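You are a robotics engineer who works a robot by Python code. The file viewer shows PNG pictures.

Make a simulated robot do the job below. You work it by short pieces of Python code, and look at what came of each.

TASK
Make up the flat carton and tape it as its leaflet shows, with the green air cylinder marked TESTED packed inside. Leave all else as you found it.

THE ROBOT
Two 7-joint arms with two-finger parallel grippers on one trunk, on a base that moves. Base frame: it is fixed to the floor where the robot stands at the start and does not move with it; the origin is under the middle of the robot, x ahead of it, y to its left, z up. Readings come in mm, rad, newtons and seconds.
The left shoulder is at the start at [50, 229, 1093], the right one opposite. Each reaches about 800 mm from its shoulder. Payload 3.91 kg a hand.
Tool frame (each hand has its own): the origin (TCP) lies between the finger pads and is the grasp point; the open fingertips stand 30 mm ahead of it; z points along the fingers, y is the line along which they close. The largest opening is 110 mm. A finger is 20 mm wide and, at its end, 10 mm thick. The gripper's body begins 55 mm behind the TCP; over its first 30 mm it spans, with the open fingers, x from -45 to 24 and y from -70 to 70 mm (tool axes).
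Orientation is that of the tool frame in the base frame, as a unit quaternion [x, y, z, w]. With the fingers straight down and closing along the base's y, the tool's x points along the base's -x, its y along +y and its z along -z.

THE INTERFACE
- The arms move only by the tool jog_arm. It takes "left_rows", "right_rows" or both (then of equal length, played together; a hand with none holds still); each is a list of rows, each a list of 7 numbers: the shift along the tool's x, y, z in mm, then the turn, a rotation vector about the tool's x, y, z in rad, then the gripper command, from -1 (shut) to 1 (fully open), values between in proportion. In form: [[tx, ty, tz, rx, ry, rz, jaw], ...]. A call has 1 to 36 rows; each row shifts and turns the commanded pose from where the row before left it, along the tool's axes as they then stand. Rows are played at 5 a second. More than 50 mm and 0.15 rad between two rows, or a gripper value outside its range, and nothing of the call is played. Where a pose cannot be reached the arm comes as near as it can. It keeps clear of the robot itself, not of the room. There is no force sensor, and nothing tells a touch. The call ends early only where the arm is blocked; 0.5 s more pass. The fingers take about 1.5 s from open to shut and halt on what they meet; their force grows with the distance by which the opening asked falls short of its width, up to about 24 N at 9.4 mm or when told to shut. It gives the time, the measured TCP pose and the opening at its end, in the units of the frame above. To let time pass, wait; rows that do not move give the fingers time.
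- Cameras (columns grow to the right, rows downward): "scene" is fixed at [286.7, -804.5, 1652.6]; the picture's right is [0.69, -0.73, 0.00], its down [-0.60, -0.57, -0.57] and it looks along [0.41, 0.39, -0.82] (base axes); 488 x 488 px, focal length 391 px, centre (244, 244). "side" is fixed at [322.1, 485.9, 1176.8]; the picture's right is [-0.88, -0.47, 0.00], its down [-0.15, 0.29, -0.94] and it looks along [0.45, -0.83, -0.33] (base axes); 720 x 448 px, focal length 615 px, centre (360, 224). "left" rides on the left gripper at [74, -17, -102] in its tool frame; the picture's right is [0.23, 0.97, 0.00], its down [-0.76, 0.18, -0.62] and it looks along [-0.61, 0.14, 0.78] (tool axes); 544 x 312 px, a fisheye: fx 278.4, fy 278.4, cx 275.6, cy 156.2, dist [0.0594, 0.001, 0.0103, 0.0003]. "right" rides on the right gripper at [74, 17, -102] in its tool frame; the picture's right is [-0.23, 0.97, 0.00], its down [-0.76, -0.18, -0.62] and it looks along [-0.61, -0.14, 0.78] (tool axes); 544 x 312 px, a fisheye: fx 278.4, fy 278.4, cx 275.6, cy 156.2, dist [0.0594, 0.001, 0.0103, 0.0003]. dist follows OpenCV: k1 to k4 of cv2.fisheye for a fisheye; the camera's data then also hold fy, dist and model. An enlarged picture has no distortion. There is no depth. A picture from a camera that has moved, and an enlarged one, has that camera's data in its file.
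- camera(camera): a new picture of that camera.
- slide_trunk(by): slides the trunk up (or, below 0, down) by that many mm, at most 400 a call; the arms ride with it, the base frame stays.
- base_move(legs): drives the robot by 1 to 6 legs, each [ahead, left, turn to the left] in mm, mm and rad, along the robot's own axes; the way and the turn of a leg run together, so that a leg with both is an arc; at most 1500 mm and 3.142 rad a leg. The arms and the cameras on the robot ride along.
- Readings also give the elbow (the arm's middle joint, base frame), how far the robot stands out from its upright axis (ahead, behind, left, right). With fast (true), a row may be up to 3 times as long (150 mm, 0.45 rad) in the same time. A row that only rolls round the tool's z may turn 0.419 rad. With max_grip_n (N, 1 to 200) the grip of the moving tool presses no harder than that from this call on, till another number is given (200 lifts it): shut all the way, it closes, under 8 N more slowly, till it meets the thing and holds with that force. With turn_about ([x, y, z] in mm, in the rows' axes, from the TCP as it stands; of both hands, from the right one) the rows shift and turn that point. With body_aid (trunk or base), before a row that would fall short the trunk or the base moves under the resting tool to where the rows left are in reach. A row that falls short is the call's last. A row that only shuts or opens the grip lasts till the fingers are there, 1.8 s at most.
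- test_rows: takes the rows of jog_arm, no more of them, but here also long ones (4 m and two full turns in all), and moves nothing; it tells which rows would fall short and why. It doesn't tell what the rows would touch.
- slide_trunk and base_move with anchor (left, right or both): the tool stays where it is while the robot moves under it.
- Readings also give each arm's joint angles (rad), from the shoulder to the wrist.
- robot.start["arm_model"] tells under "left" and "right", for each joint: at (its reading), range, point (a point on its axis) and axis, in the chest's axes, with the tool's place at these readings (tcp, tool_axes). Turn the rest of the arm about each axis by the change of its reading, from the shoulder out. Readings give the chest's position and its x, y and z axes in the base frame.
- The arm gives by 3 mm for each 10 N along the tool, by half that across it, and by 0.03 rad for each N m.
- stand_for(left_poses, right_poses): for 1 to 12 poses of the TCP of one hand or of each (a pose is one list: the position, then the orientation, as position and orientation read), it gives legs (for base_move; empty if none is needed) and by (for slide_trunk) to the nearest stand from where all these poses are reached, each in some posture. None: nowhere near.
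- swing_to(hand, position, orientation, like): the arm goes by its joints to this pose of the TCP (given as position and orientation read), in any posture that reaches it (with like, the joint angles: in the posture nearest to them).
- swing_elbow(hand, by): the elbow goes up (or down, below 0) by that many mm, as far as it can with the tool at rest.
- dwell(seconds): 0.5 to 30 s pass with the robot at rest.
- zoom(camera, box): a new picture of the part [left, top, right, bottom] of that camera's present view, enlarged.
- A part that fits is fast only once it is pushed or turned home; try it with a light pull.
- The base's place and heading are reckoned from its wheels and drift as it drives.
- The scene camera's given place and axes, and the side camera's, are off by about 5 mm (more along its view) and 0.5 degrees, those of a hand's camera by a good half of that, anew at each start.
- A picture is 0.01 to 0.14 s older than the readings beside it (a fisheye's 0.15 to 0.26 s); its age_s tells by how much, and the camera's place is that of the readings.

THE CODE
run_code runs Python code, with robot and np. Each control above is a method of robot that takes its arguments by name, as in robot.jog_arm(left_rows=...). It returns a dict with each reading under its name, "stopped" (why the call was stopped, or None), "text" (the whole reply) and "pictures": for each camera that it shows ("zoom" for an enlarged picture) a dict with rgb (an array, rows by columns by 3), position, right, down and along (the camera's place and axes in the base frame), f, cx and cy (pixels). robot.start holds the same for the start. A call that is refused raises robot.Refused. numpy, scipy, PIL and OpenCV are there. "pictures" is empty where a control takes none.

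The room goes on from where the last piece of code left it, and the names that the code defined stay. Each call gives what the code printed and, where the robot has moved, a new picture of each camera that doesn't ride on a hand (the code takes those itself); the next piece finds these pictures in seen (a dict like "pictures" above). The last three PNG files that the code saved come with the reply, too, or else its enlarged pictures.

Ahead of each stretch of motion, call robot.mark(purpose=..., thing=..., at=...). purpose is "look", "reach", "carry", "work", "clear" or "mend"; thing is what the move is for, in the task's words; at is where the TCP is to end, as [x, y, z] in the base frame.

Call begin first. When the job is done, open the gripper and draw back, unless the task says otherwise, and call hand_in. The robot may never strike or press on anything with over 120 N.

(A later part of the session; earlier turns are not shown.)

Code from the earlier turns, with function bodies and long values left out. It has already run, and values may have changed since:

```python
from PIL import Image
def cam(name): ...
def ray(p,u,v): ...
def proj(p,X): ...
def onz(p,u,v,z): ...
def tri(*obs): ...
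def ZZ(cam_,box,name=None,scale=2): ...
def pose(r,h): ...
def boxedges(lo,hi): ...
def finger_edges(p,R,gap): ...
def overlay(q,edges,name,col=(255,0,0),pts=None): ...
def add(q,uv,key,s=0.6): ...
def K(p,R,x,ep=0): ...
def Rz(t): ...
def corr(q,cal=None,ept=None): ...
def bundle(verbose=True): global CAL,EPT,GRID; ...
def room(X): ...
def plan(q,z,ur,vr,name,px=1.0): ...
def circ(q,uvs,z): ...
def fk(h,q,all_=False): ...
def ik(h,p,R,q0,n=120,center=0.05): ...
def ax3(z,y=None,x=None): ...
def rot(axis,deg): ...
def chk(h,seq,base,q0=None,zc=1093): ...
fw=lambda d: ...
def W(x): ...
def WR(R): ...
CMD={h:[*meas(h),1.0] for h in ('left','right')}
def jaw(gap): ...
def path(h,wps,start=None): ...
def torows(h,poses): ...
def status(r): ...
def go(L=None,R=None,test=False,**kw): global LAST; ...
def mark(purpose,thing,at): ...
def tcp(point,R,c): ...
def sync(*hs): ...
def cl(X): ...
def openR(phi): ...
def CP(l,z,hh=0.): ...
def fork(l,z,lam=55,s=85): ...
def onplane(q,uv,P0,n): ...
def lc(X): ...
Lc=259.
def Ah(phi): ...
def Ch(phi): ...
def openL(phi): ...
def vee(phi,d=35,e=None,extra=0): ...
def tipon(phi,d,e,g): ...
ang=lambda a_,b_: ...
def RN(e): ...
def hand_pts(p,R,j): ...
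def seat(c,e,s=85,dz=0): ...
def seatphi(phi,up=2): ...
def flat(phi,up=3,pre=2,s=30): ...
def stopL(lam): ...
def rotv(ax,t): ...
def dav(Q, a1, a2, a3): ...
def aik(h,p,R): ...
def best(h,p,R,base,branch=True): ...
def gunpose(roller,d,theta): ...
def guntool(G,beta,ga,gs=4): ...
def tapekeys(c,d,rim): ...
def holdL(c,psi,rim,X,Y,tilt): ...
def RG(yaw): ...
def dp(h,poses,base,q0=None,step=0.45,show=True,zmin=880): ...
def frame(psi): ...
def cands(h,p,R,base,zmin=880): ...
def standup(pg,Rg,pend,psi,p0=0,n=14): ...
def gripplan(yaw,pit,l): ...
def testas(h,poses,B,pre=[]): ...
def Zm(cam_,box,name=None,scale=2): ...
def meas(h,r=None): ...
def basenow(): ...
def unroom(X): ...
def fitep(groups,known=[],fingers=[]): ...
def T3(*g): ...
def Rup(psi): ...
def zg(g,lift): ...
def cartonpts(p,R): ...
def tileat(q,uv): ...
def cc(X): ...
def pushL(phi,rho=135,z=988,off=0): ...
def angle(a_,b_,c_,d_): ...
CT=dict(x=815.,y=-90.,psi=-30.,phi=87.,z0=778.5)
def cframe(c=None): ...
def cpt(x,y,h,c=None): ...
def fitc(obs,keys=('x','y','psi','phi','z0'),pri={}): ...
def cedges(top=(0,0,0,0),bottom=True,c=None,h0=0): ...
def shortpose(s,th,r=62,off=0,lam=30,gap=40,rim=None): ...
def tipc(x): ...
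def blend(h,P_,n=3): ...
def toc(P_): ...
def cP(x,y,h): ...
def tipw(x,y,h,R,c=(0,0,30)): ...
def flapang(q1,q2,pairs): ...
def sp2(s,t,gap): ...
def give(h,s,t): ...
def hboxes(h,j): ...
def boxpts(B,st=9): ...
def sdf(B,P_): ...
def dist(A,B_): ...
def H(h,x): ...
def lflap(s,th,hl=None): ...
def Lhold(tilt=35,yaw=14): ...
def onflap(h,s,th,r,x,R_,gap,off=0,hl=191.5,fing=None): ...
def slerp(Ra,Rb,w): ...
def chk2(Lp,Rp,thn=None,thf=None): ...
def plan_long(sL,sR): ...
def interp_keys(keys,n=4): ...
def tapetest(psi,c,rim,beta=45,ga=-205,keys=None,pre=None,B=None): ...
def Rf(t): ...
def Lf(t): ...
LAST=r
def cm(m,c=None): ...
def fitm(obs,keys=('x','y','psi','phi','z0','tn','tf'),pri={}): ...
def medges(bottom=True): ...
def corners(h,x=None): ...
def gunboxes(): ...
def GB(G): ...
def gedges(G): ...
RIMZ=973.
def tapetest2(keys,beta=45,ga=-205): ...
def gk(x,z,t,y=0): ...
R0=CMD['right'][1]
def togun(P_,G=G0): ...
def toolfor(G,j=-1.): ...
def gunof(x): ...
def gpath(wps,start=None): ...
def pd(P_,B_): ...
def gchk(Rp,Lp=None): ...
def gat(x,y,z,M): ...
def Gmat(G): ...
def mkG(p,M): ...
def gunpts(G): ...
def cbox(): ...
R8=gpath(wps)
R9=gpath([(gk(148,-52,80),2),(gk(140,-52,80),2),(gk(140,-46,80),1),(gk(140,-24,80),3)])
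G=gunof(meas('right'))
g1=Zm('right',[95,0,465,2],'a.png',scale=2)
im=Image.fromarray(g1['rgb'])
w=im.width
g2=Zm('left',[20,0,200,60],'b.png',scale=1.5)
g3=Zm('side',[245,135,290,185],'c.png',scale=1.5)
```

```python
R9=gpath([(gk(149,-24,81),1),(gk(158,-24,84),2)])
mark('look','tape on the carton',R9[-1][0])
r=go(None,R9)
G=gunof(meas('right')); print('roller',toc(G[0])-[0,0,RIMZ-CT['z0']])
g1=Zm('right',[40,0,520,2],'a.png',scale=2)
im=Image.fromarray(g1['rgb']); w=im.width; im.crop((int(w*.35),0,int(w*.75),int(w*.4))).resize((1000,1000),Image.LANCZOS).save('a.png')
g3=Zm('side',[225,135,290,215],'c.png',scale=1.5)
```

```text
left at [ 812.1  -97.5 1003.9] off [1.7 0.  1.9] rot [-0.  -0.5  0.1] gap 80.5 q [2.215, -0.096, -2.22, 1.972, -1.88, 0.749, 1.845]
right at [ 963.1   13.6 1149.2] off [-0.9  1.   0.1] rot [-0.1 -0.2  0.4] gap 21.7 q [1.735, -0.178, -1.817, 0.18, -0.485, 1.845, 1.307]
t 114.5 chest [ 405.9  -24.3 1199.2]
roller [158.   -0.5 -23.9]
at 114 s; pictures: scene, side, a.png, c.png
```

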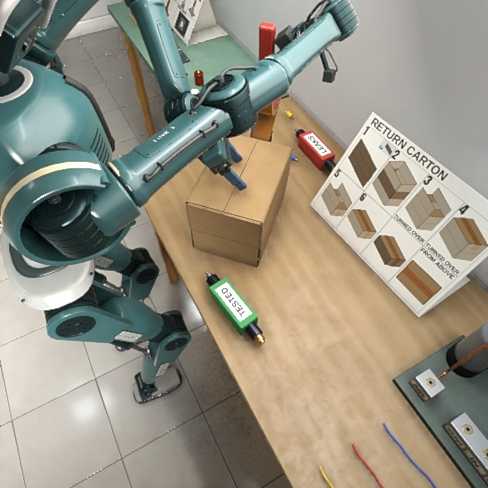

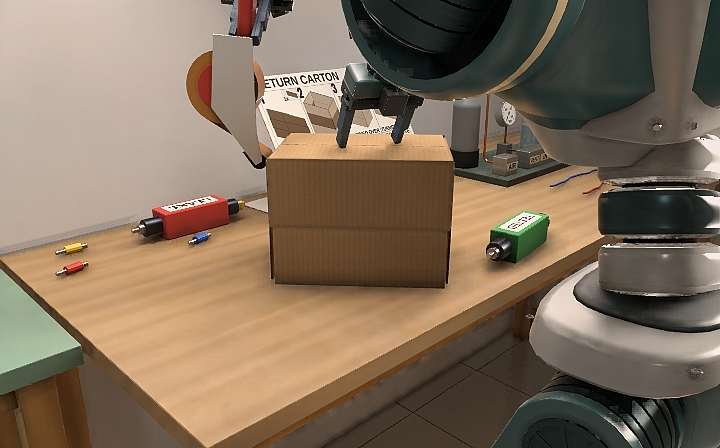

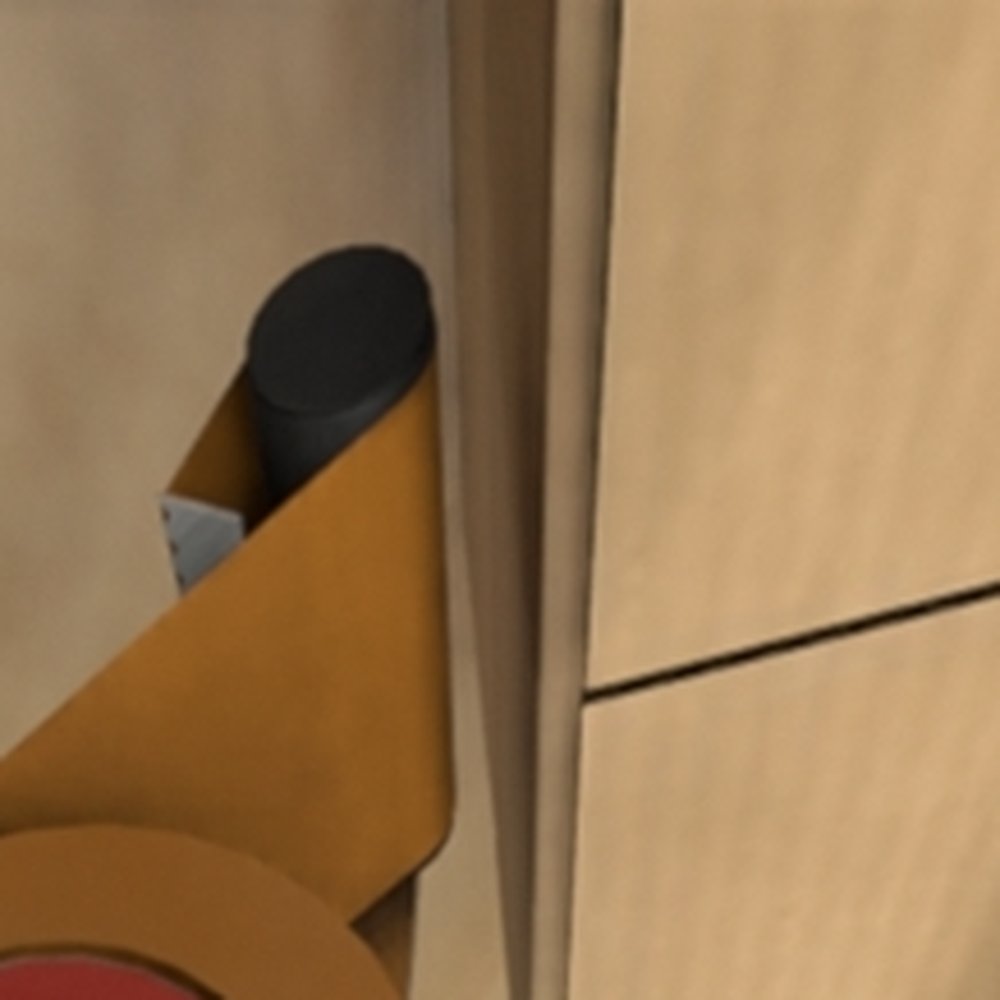

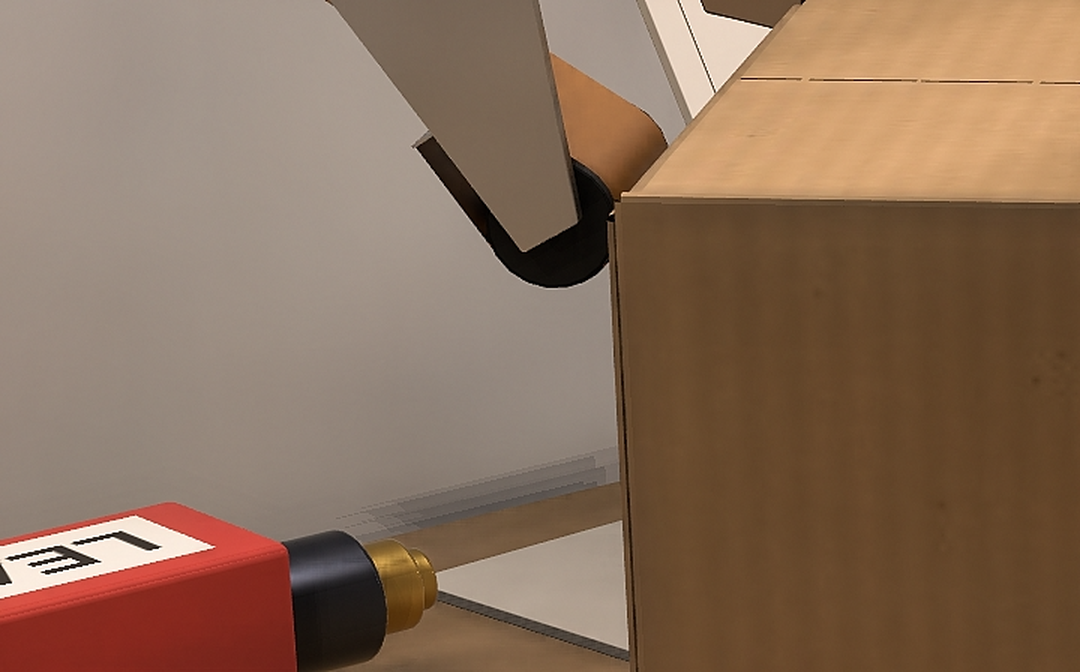

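```python
R9=gpath([(gk(154,-48,83),2),(gk(144,-52,83),2),(gk(134,-52,83),3)])
L9=path('left',[(CMD['left'][0]-[0,0,2.],None,None,2)])
mark('mend','tape on the carton',R9[-1][0])
r=go(L9,R9)
print(corners('left'))
G=gunof(meas('right')); print('roller',toc(G[0])-[0,0,RIMZ-CT['z0']])
def rollerview(name='a.png'):
    g1=Zm('right',[40,0,520,2],name,scale=2); overlay(corr(g1),gedges(gunof(meas('right'))),name)
    im=Image.open(name); w=im.width; im.crop((int(w*.25),0,int(w*.75),int(w*.5))).resize((1000,1000),Image.LANCZOS).save(name); return g1
g1=rollerview()
g2=Zm('left',[0,0,544,312],'b.png',scale=1.5); overlay(corr(g2),medges(False),'b.png')
g3=Zm('side',[225,135,290,215],'c.png',scale=1.5)
```

```text
left at [ 812.   -97.6 1003.7] off [ 1.6 -0.   3.7] rot [-0.  -0.7  0.1] gap 80.5 q [2.211, -0.099, -2.218, 1.97, -1.887, 0.75, 1.852]
right at [ 945.4   -2.3 1121.5] off [1.9 3.4 0.3] rot [ 1.4 -1.7  0.1] gap 22.1 q [1.756, 0.134, -1.803, 0.777, -0.499, 1.529, 1.374]
t 116.3 chest [ 406.2  -23.9 1199.2]
[[-52.9  17.2 193.6]
 [ 27.9 -22.4 194. ]]
roller [145.2  -1.  -52. ]
at 116 s; pictures: scene, side, a.png, b.png, c.png
```

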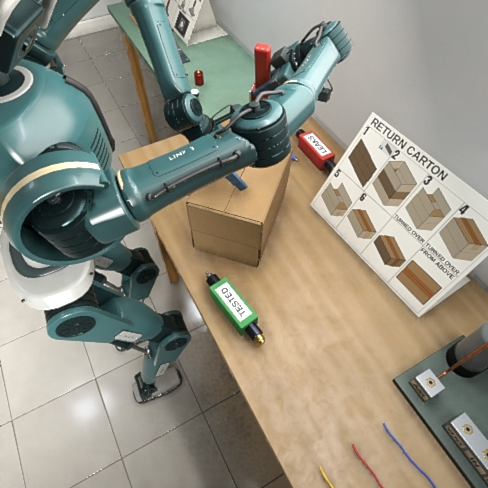

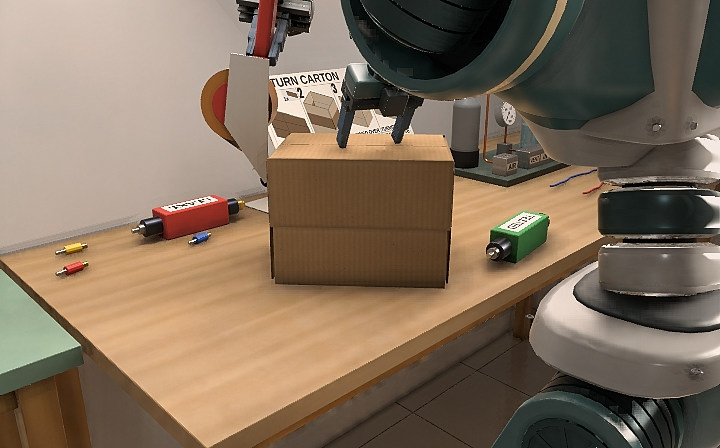

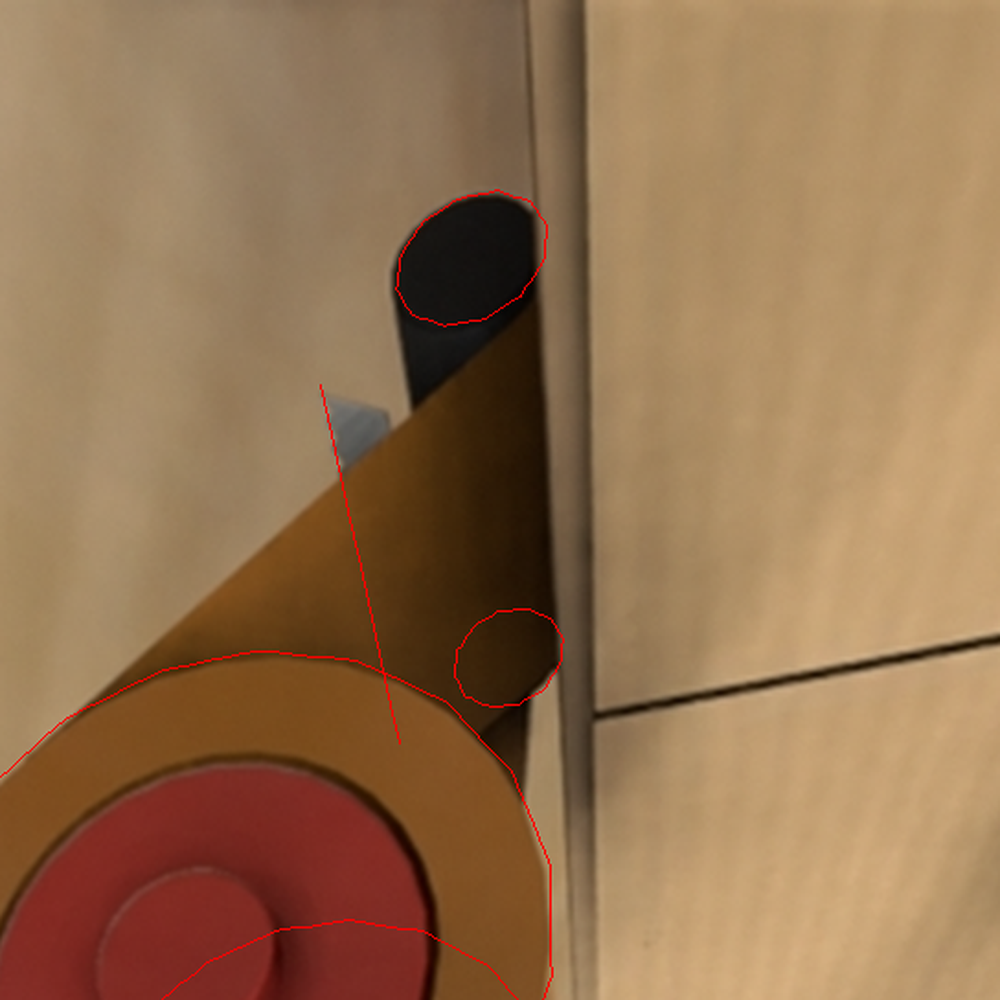

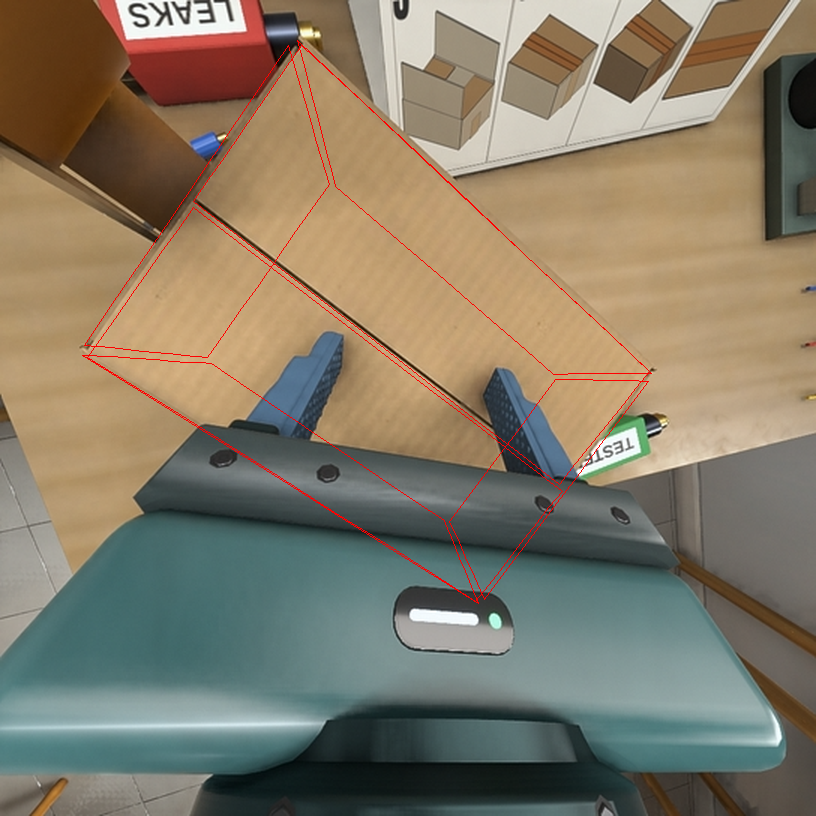

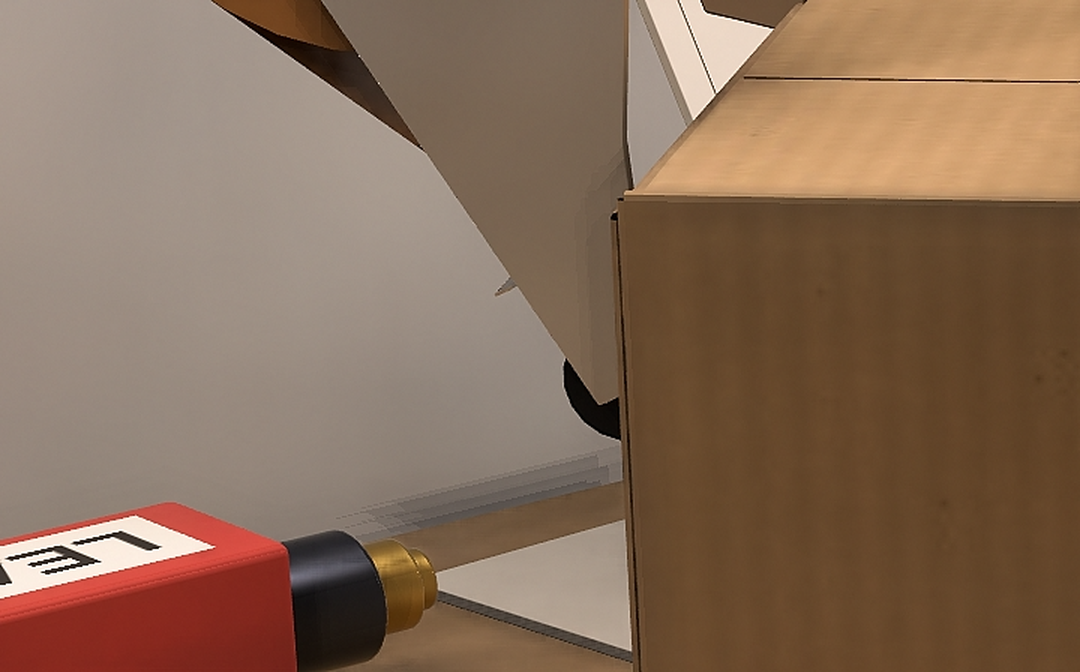

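```python
R10=gpath([(gk(133.5,-42,83),1),(gk(133,-14,82),3),(gk(132,0,81),2),(gk(128,6,80),1),(gk(120,8,78),1),(gk(100,8,75),2)])
mark('work','tape on the carton',R10[-1][0])
r=go(None,R10)
print(corners('left'))
def rstat():
    G=gunof(meas('right')); Gc=gunof(CMD['right']); O,X,Y=cframe()
    th=lambda G:np.degrees(np.arctan2(-G[1][2],G[1]@X))
    print('roller',toc(G[0])-[0,0,RIMZ-CT['z0']],'cmd',toc(Gc[0])-[0,0,RIMZ-CT['z0']],'theta %.1f / %.1f'%(th(G),th(Gc)),'roll tilt %.1f'%np.degrees(np.arcsin(G[3][2])),'elbow',room(np.array(LAST['right_elbow'])).round())
rstat()
g1=rollerview()
g2=Zm('left',[0,0,544,312],'b.png',scale=1.5); overlay(corr(g2),medges(False),'b.png')
g3=Zm('side',[245,100,365,190],'c.png',scale=1.5)
```

```text
left at [ 811.6  -97.7 1003.7] off [ 1.1 -0.2  3.7] rot [-0.2 -0.7  0.2] gap 80.5 q [2.208, -0.099, -2.222, 1.969, -1.894, 0.749, 1.857]
right at [ 897.8  -45.7 1182.9] off [0.5 1.4 2.3] rot [ 0.4 -0.4  0.1] gap 22.0 q [1.899, 0.435, -1.765, 1.234, -0.483, 1.379, 1.45]
t 118.7 chest [ 405.5  -25.5 1200.4]
[[-53.4  17.1 193.7]
 [ 27.4 -22.6 193.9]]
roller [103.3  -1.   10.5] cmd [100.   0.   8.] theta 74.4 / 75.0 roll tilt -0.1 elbow [ 735. -368. 1291.]
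at 119 s; pictures: scene, side, a.png, b.png, c.png
```

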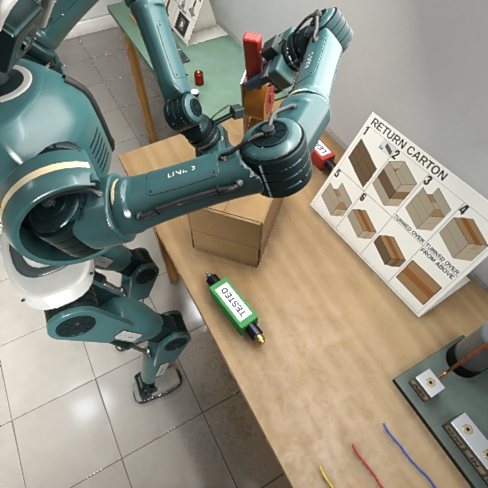

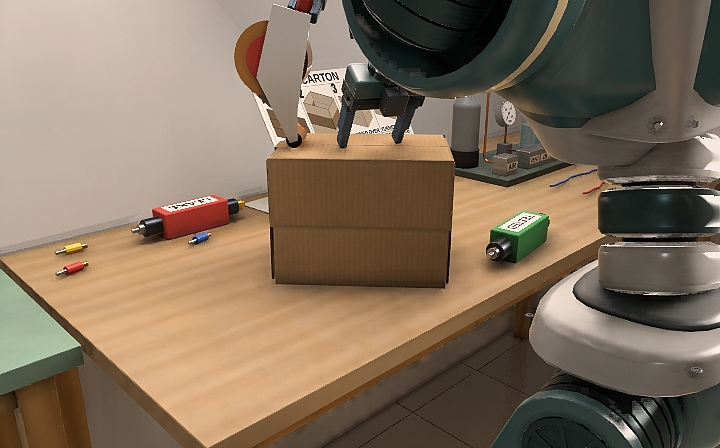

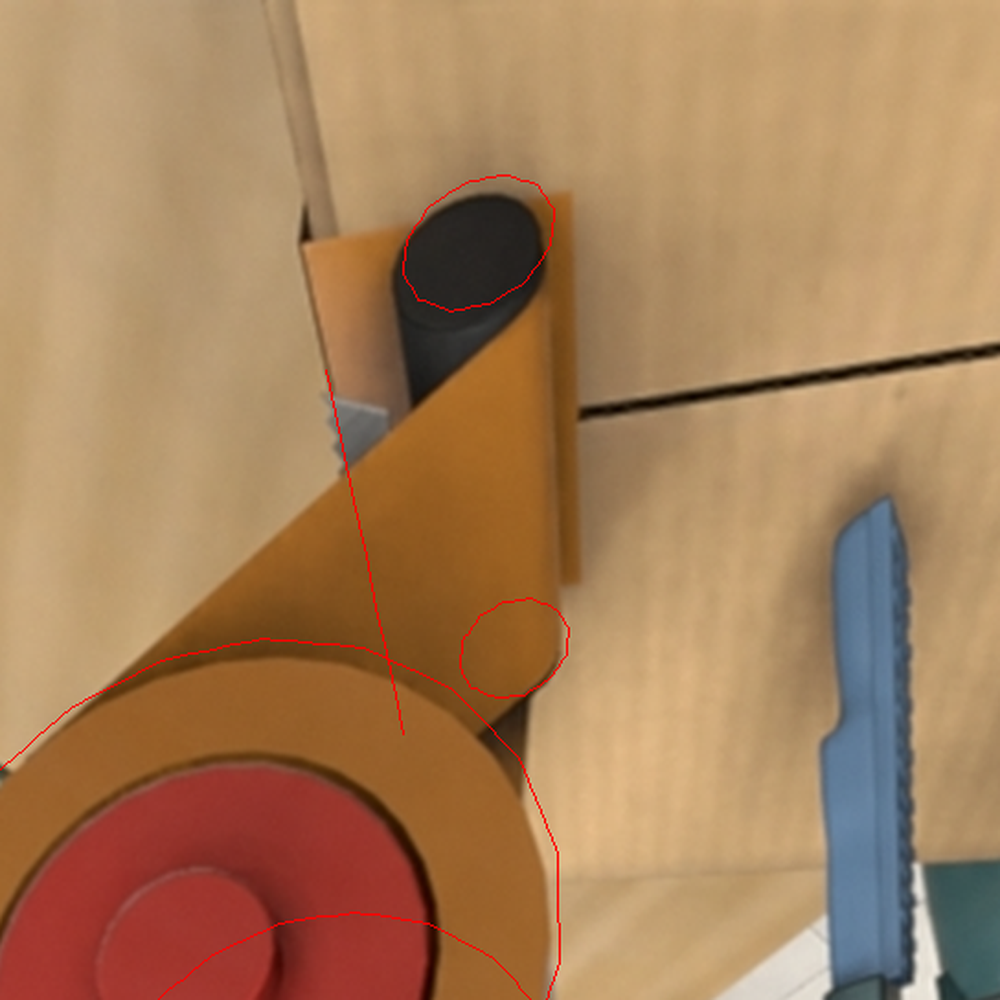

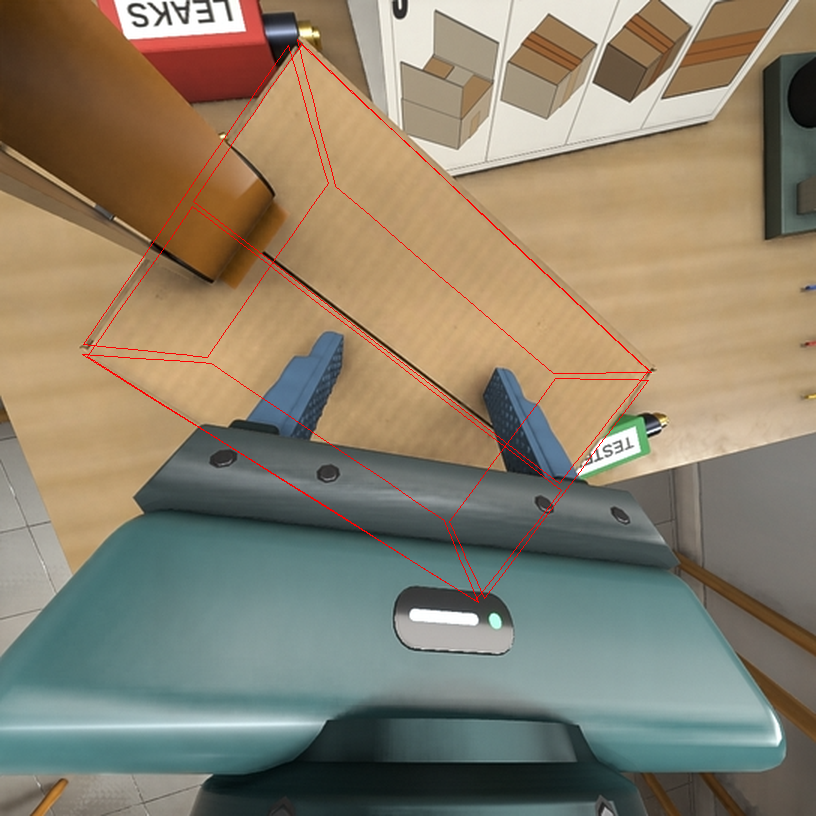

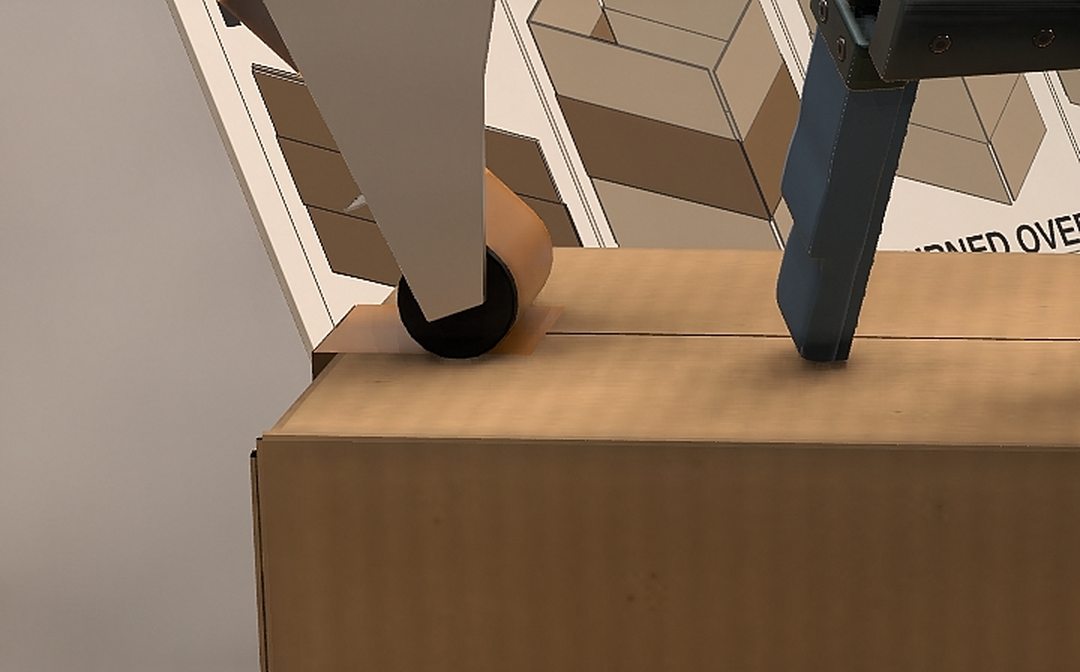

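```python
def rollcmd(x,z,al,th,N,T=1.7,y=0):
    """roller centre wanted at (x,z); al = contact normal angle (0 left, 90 up, 180 right)"""
    a_=np.radians(al); te=np.radians(th+7); n=np.array([np.cos(a_),np.sin(a_)]); t=np.array([-np.sin(a_),np.cos(a_)])
    F=N*n-T*t; ep=np.array([np.sin(te),np.cos(te)]); ea=np.array([-np.cos(te),np.sin(te)])
    d=1.9*(F@ep)*ep+.25*(F@ea)*ea; dth=-np.degrees((F@ep)*.006)
    return gk(x-d[0],z-d[1],th-dth,y)
ZT=10.7  # roller centre height on the top, as measured
def stroke_rest(x0):
    K_=[]
    for x in list(np.arange(x0-14,-118,-16.))+[-126]:
        K_.append(rollcmd(x,ZT,90,np.interp(x,[-126,-60,20,100],[50,56,66,74]),9.5 if x>-90 else 9,y=.5))
    for al,th,(x,z) in((115,48,(-135.5,7.5)),(140,44,(-142,3)),(165,39,(-144.7,-2)),(180,36,(-145,-10))): K_.append(rollcmd(x,z,al,th,9,y=.5))
    for z in(-22,-35,-46,-52): K_.append(rollcmd(-145,z,180,35,9,y=.5))
    return K_
KS=stroke_rest(103); R11=[toolfor(G) for G in KS]
RL2=Lhold(42,6); hl=tipc(CMD['left']); print(hl, corners('left',CMD['left']))
def Lat(x,y,h,R_): return tcp(cP(x,y,h),R_,[-10,0,30])
Lc=corners('left',CMD['left']).mean(0); R0=CMD['left'][1]
L11=path('left',[(Lat(Lc[0],Lc[1]-8,199,R0),R0,None,2),(Lat(-12,-45,202,slerp(R0,RL2,.6)),slerp(R0,RL2,.6),None,2),(Lat(-12,-67,198,RL2),RL2,None,2),(Lat(-12,-68,189.5,RL2),RL2,None,2)])
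print(corners('left',L11[-1]))
gchk(R11,[L11[-1]])
r=go(L11+[L11[-1]]*len(R11),[tuple(CMD['right'])]*len(L11)+R11,test=True)
```

```text
Traceback (most recent call last):
  File "code119", line 16, in <module>
    RL2=Lhold(42,6); hl=tipc(CMD['left']); print(hl, corners('left',CMD['left']))
                                                     ~~~~~~~^^^^^^^^^^^^^^^^^^^^
  File "code104", line 9, in corners
    p,R_=x or meas(h); g=LAST[h+' opening'] if (h+' opening') in LAST else (CMD[h][2]+1)*55
    ^^^^
ValueError: too many values to unpack (expected 2)
at 119 s; pictures: none, as the robot has not moved
```

```python
def corners(h,x=None):
    p,R_=(x or meas(h))[:2]; g=(CMD[h][2]+1)*55
    return np.array([toc(p+R_@np.array([-10,s*(g/2+5),30])) for s in(1,-1)])
RL2=Lhold(42,6); print(corners('left',CMD['left']))
def Lat(x,y,h,R_): return tcp(cP(x,y,h),R_,[-10,0,30])
Lc=corners('left',CMD['left']).mean(0); R0=CMD['left'][1]
L11=path('left',[(Lat(Lc[0],Lc[1]-8,199,R0),R0,None,2),(Lat(-12,-45,202,slerp(R0,RL2,.6)),slerp(R0,RL2,.6),None,2),(Lat(-12,-67,198,RL2),RL2,None,2),(Lat(-12,-68,189.5,RL2),RL2,None,2)])
print(corners('left',L11[-1]))
gchk(R11,[L11[-1]])
r=go(L11+[L11[-1]]*len(R11),[tuple(CMD['right'])]*len(L11)+R11,test=True)
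```

```text
[[-54.4  15.8 190. ]
 [ 26.5 -23.6 190. ]]
[[-56.8 -63.3 189.5]
 [ 32.8 -72.7 189.5]]
0 roller [83.  1.  7.] carton -5 gun-L 46 R-L 65 R-carton 177 umax 1024
1 roller [67.  1.  7.] carton -5 gun-L 36 R-L 58 R-carton 176 umax 1005
2 roller [50.  1.  7.] carton -5 gun-L 33 R-L 56 R-carton 175 umax 986
3 roller [34.  1.  7.] carton -5 gun-L 32 R-L 53 R-carton 173 umax 967
4 roller [18.  1.  6.] carton -6 gun-L 32 R-L 54 R-carton 172 umax 948
5 roller [1. 1. 6.] carton -6 gun-L 36 R-L 58 R-carton 170 umax 928
6 roller [-15.   1.   6.] carton -6 gun-L 33 R-L 68 R-carton 168 umax 908
7 roller [-31.   0.   5.] carton -7 gun-L 24 R-L 82 R-carton 166 umax 887
8 roller [-48.   1.   5.] carton -7 gun-L 22 R-L 99 R-carton 164 umax 867
9 roller [-64.   1.   4.] carton -8 gun-L 23 R-L 117 R-carton 161 umax 847
10 roller [-80.   1.   4.] carton -8 gun-L 24 R-L 131 R-carton 160 umax 828
11 roller [-96.   0.   3.] carton -9 gun-L 33 R-L 139 R-carton 161 umax 811
12 roller [-112.    1.    3.] carton -9 gun-L 46 R-L 149 R-carton 165 umax 794
13 roller [-135.    1.    3.] carton -6 gun-L 67 R-L 166 R-carton 174 umax 774
14 roller [-139.    1.    2.] carton -4 gun-L 71 R-L 174 R-carton 176 umax 766
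15 roller [-140.    1.    1.] carton -3 gun-L 72 R-L 183 R-carton 176 umax 757
16 roller [-139.    1.    1.] carton -5 gun-L 71 R-L 191 R-carton 175 umax 753
17 roller [-137.    1.   -5.] carton -7 gun-L 70 R-L 195 R-carton 171 umax 754
18 roller [-137.    1.  -17.] carton -8 gun-L 73 R-L 195 R-carton 164 umax 754
19 roller [-137.    1.  -30.] carton -8 gun-L 77 R-L 195 R-carton 157 umax 754
20 roller [-137.    1.  -41.] carton -8 gun-L 79 R-L 195 R-carton 151 umax 754
21 roller [-137.    1.  -47.] carton -8 gun-L 80 R-L 196 R-carton 147 umax 754
left_rows 30 max step 20.5 0.118
right_rows 30 max step 29.6 0.106
every row is in reach
at 119 s; pictures: scene, side
```

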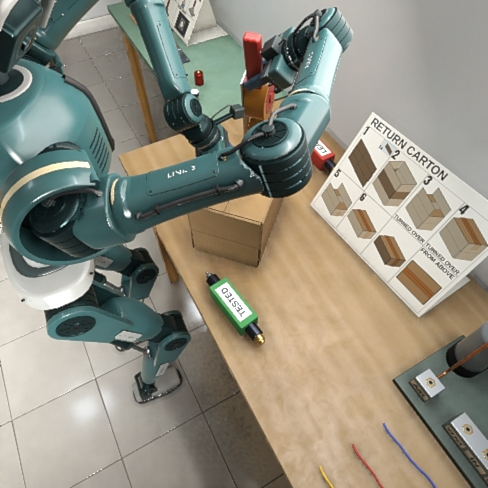

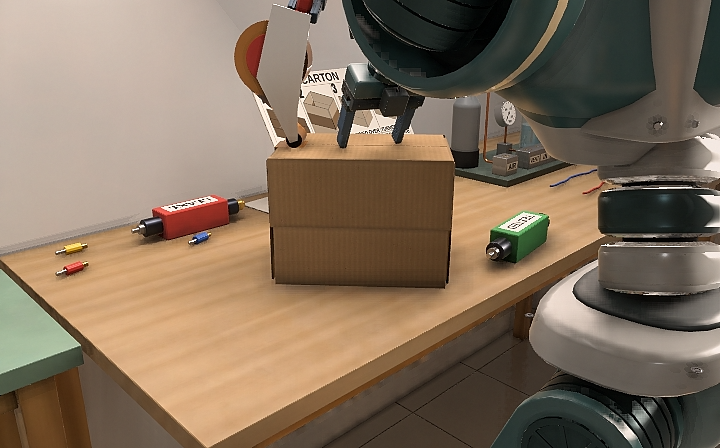

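```python
L11=path('left',[(Lat(Lc[0],Lc[1]-8,199,R0),R0,None,2),(Lat(-12,-42,202,slerp(R0,RL2,.6)),slerp(R0,RL2,.6),None,2),(Lat(-12,-63,198,RL2),RL2,None,2),(Lat(-12,-64,190.,RL2),RL2,None,2)])
mark('work','carton long flaps',L11[-1][0])
r=go(L11,None); print(corners('left')); rstat()
if not r.get('stopped'):
    mark('work','tape on the carton',R11[12][0])
    r=go(None,R11[:13]); print(corners('left')); rstat()
g1=rollerview()
g2=Zm('left',[0,0,544,200],'b.png',scale=1.5); overlay(corr(g2),medges(False),'b.png')
g3=Zm('side',[245,60,505,300],'c.png',scale=2); overlay(corr(g3),medges(),'c.png')
```

```text
left at [ 768.   -44.4 1002.6] off [-1.2  1.3  4.4] rot [-0.2 -0.4  0.1] gap 80.4 q [2.044, 0.269, -2.215, 2.334, -2.531, 0.843, 1.827]
right at [ 897.5  -45.4 1183. ] off [0.2 1.6 2.4] rot [ 0.3 -0.3 -0.1] gap 22.0 q [1.92, 0.428, -1.799, 1.23, -0.454, 1.375, 1.435]
t 120.5 chest [ 405.3  -25.7 1200.1]
[[-56.7 -60.8 194.4]
 [ 32.8 -70.3 194.6]]
roller [102.8  -1.2  10.6] cmd [100.   0.   8.] theta 74.5 / 75.0 roll tilt -0.0 elbow [ 734. -363. 1296.]
left at [ 768.   -44.4 1002.5] off [-1.2  1.3  4.3] rot [-0.2 -0.5  0.2] gap 80.4 q [2.044, 0.271, -2.215, 2.335, -2.532, 0.845, 1.827]
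right at [ 688.1 -236.  1160.1] off [ 0.5 -0.7  3.9] rot [ 1.5 -1.7  0. ] gap 21.9 q [1.974, 1.569, -1.728, 2.258, -0.56, 1.26, 1.208]
t 123.6 chest [ 405.6  -26.1 1200.4]
[[-56.6 -60.6 194.3]
 [ 32.9 -70.4 194.6]]
roller [-105.1    1.5   10.8] cmd [-112.     0.5    3.3] theta 51.9 / 54.2 roll tilt 0.1 elbow [ 480. -565. 1206.]
at 124 s; pictures: scene, side, a.png, b.png, c.png
```

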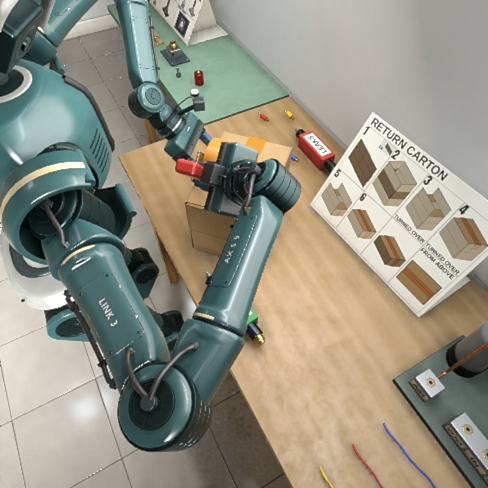

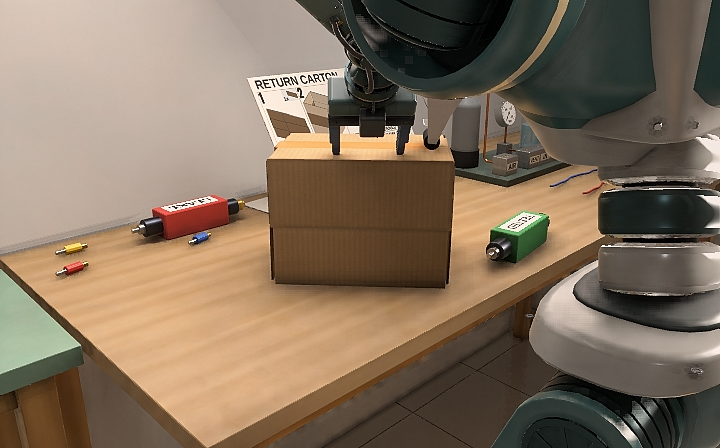

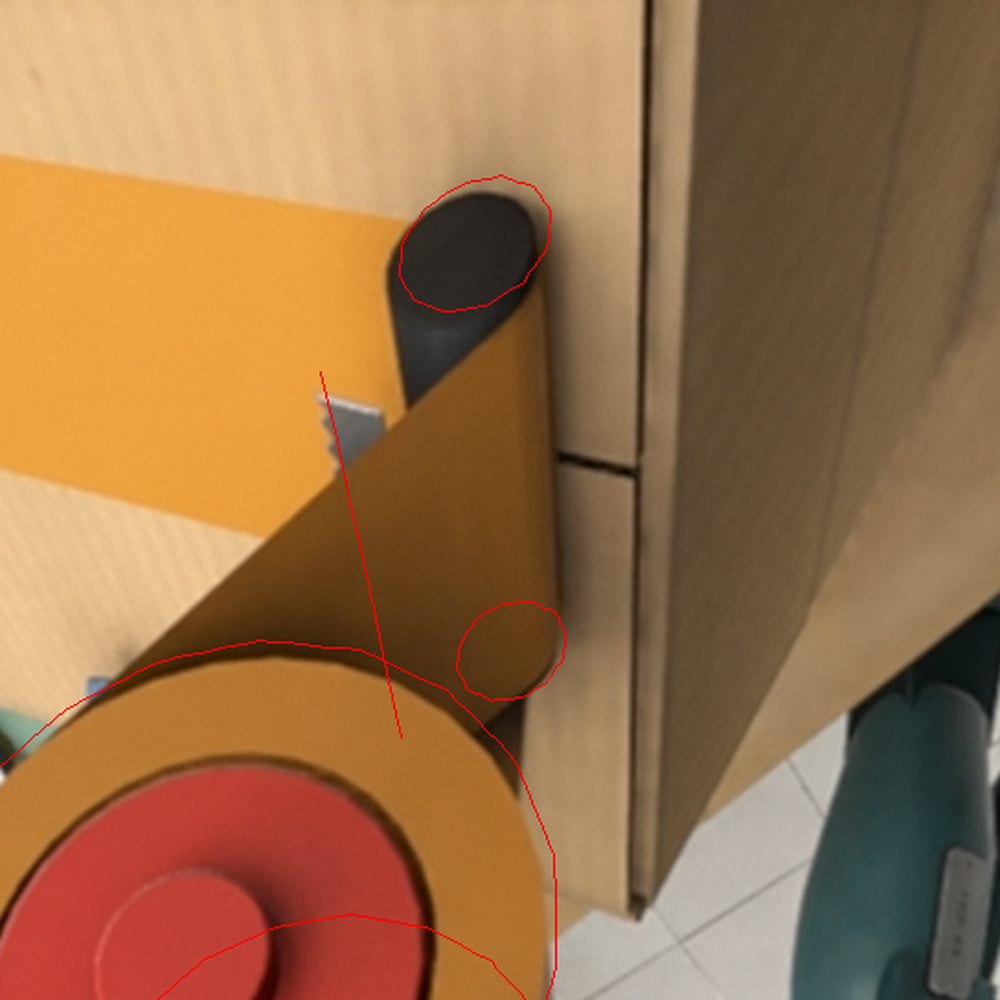

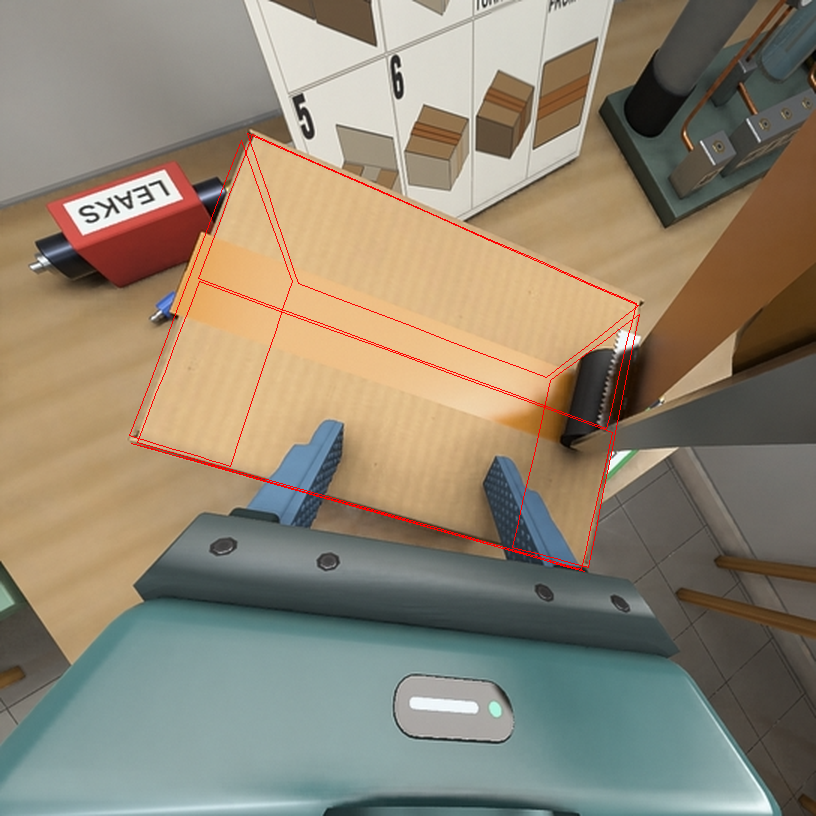

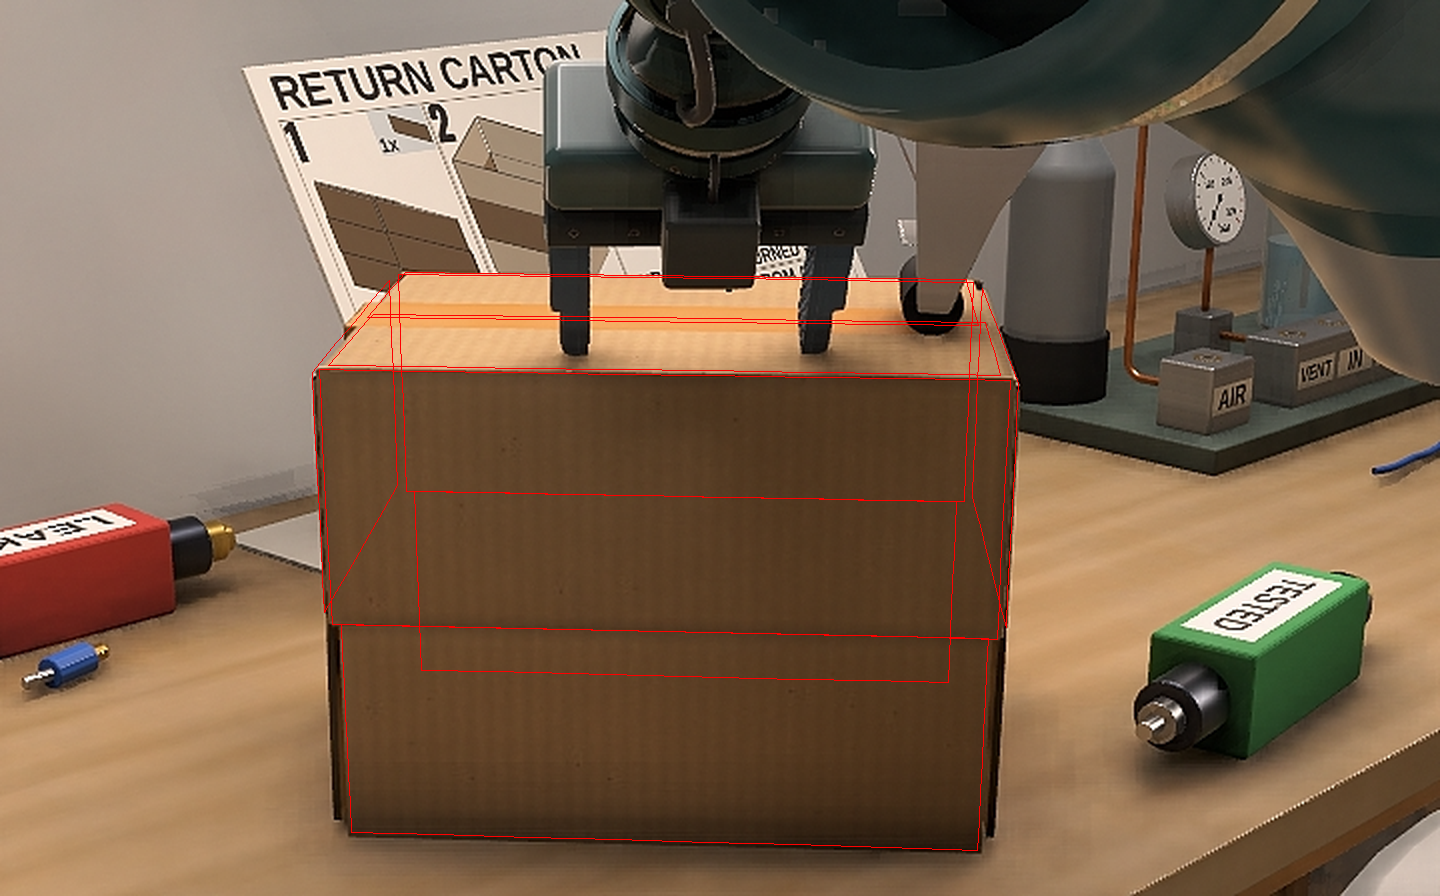

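```python
qa=Zm('scene',[0,120,300,420],'a.png',scale=2)
E=[]
for x in (R11[15],R11[17],R11[-1]):
    G=gunof(x); E+=gedges(G)[-9:-1]; print(np.round(G[0]-295*G[1]-35*G[2]))
sh=np.array([456,-255,1200.])
for rr in(70,100):
    t=np.linspace(0,2*np.pi,25); P_=[sh+rr*np.array([np.cos(a_),np.sin(a_),0]) for a_ in t]; E+=[(unroom(P_[i]),unroom(P_[i+1])) for i in range(24)]
overlay(corr(qa),E,'a.png')
qb=Zm('right',[0,0,544,312],'b.png',scale=1.5); overlay(corr(qb),E[24:],'b.png')
print(LAST['stands out'])
```

```text
[ 586. -313. 1204.]
[ 561. -335. 1164.]
[ 559. -337. 1118.]
[414.0, 295.0, 368.0, 601.0]
at 124 s; pictures: a.png, b.png
```

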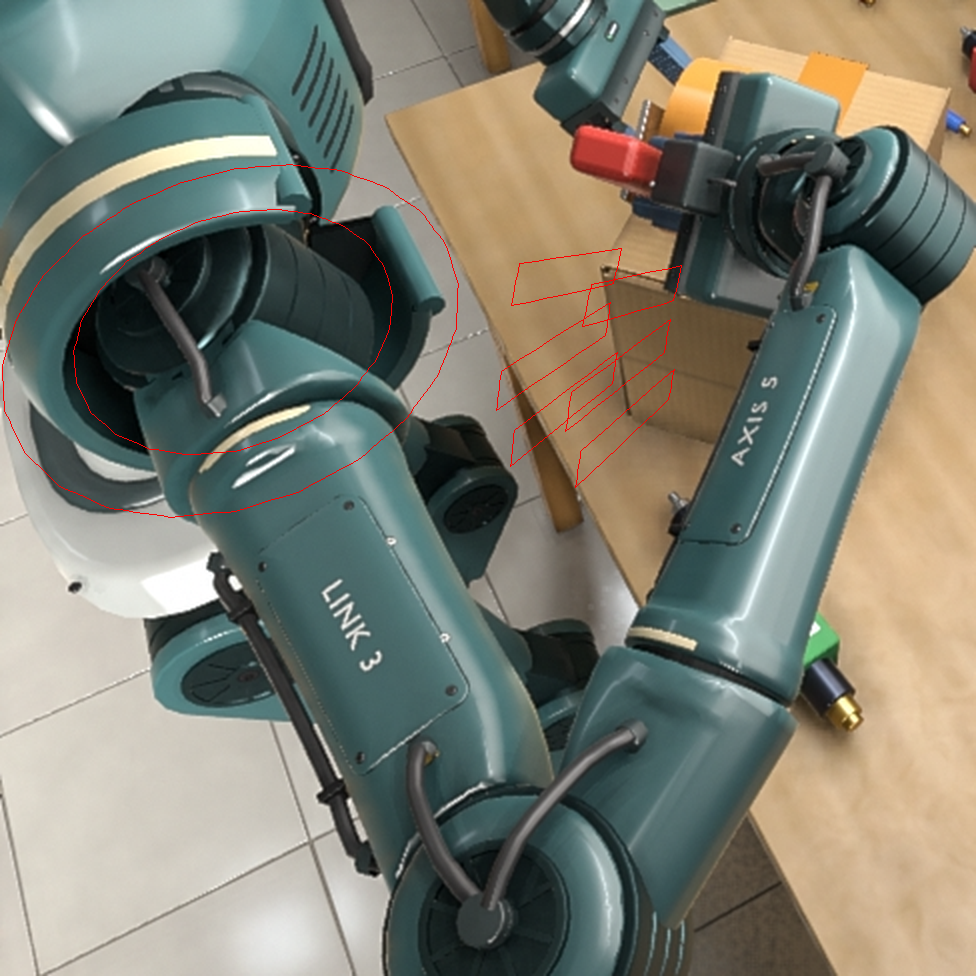

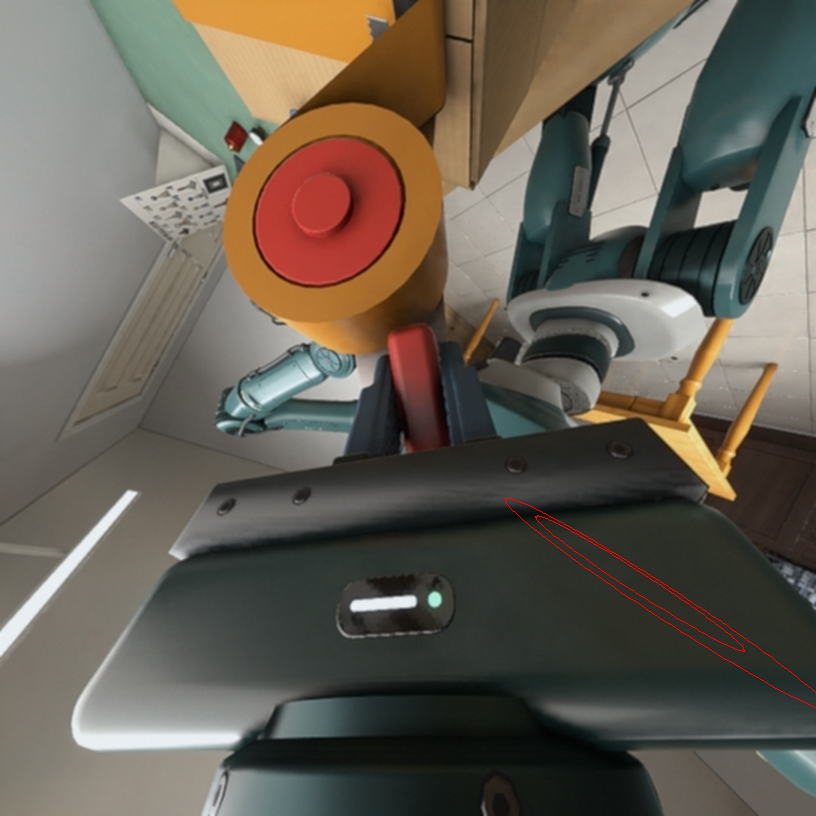

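```python
R12=R11[13:-2]+[toolfor(rollcmd(-145,z,180,35,9,y=.5)) for z in(-48,-58,-63)]
mark('work','tape on the carton',R12[-1][0])
r=go(None,R12); print(corners('left')); rstat()
g1=rollerview()
g2=Zm('left',[0,0,544,200],'b.png',scale=1.5); overlay(corr(g2),medges(False),'b.png')
g3=Zm('scene',[160,150,300,290],'c.png',scale=2)
```

```text
left at [ 768.3  -44.4 1002.6] off [-0.9  1.3  4.4] rot [-0.2 -0.4  0.1] gap 80.4 q [2.053, 0.272, -2.213, 2.337, -2.524, 0.841, 1.826]
right at [ 623.5 -291.2 1049.1] off [-1.8 -0.1 -3.1] rot [-1.2  1.4  0.4] gap 22.1 q [1.925, 2.056, -2.098, 2.32, -0.686, 1.314, 0.532]
t 126.1 chest [ 405.8  -25.9 1198.6]
[[-56.4 -60.5 194.4]
 [ 33.1 -70.1 194.6]]
roller [-143.4   -1.8  -65.2] cmd [-137.5    0.5  -57.6] theta 35.2 / 33.4 roll tilt -0.1 elbow [ 341. -537. 1146.]
at 126 s; pictures: scene, side, a.png, b.png, c.png
```

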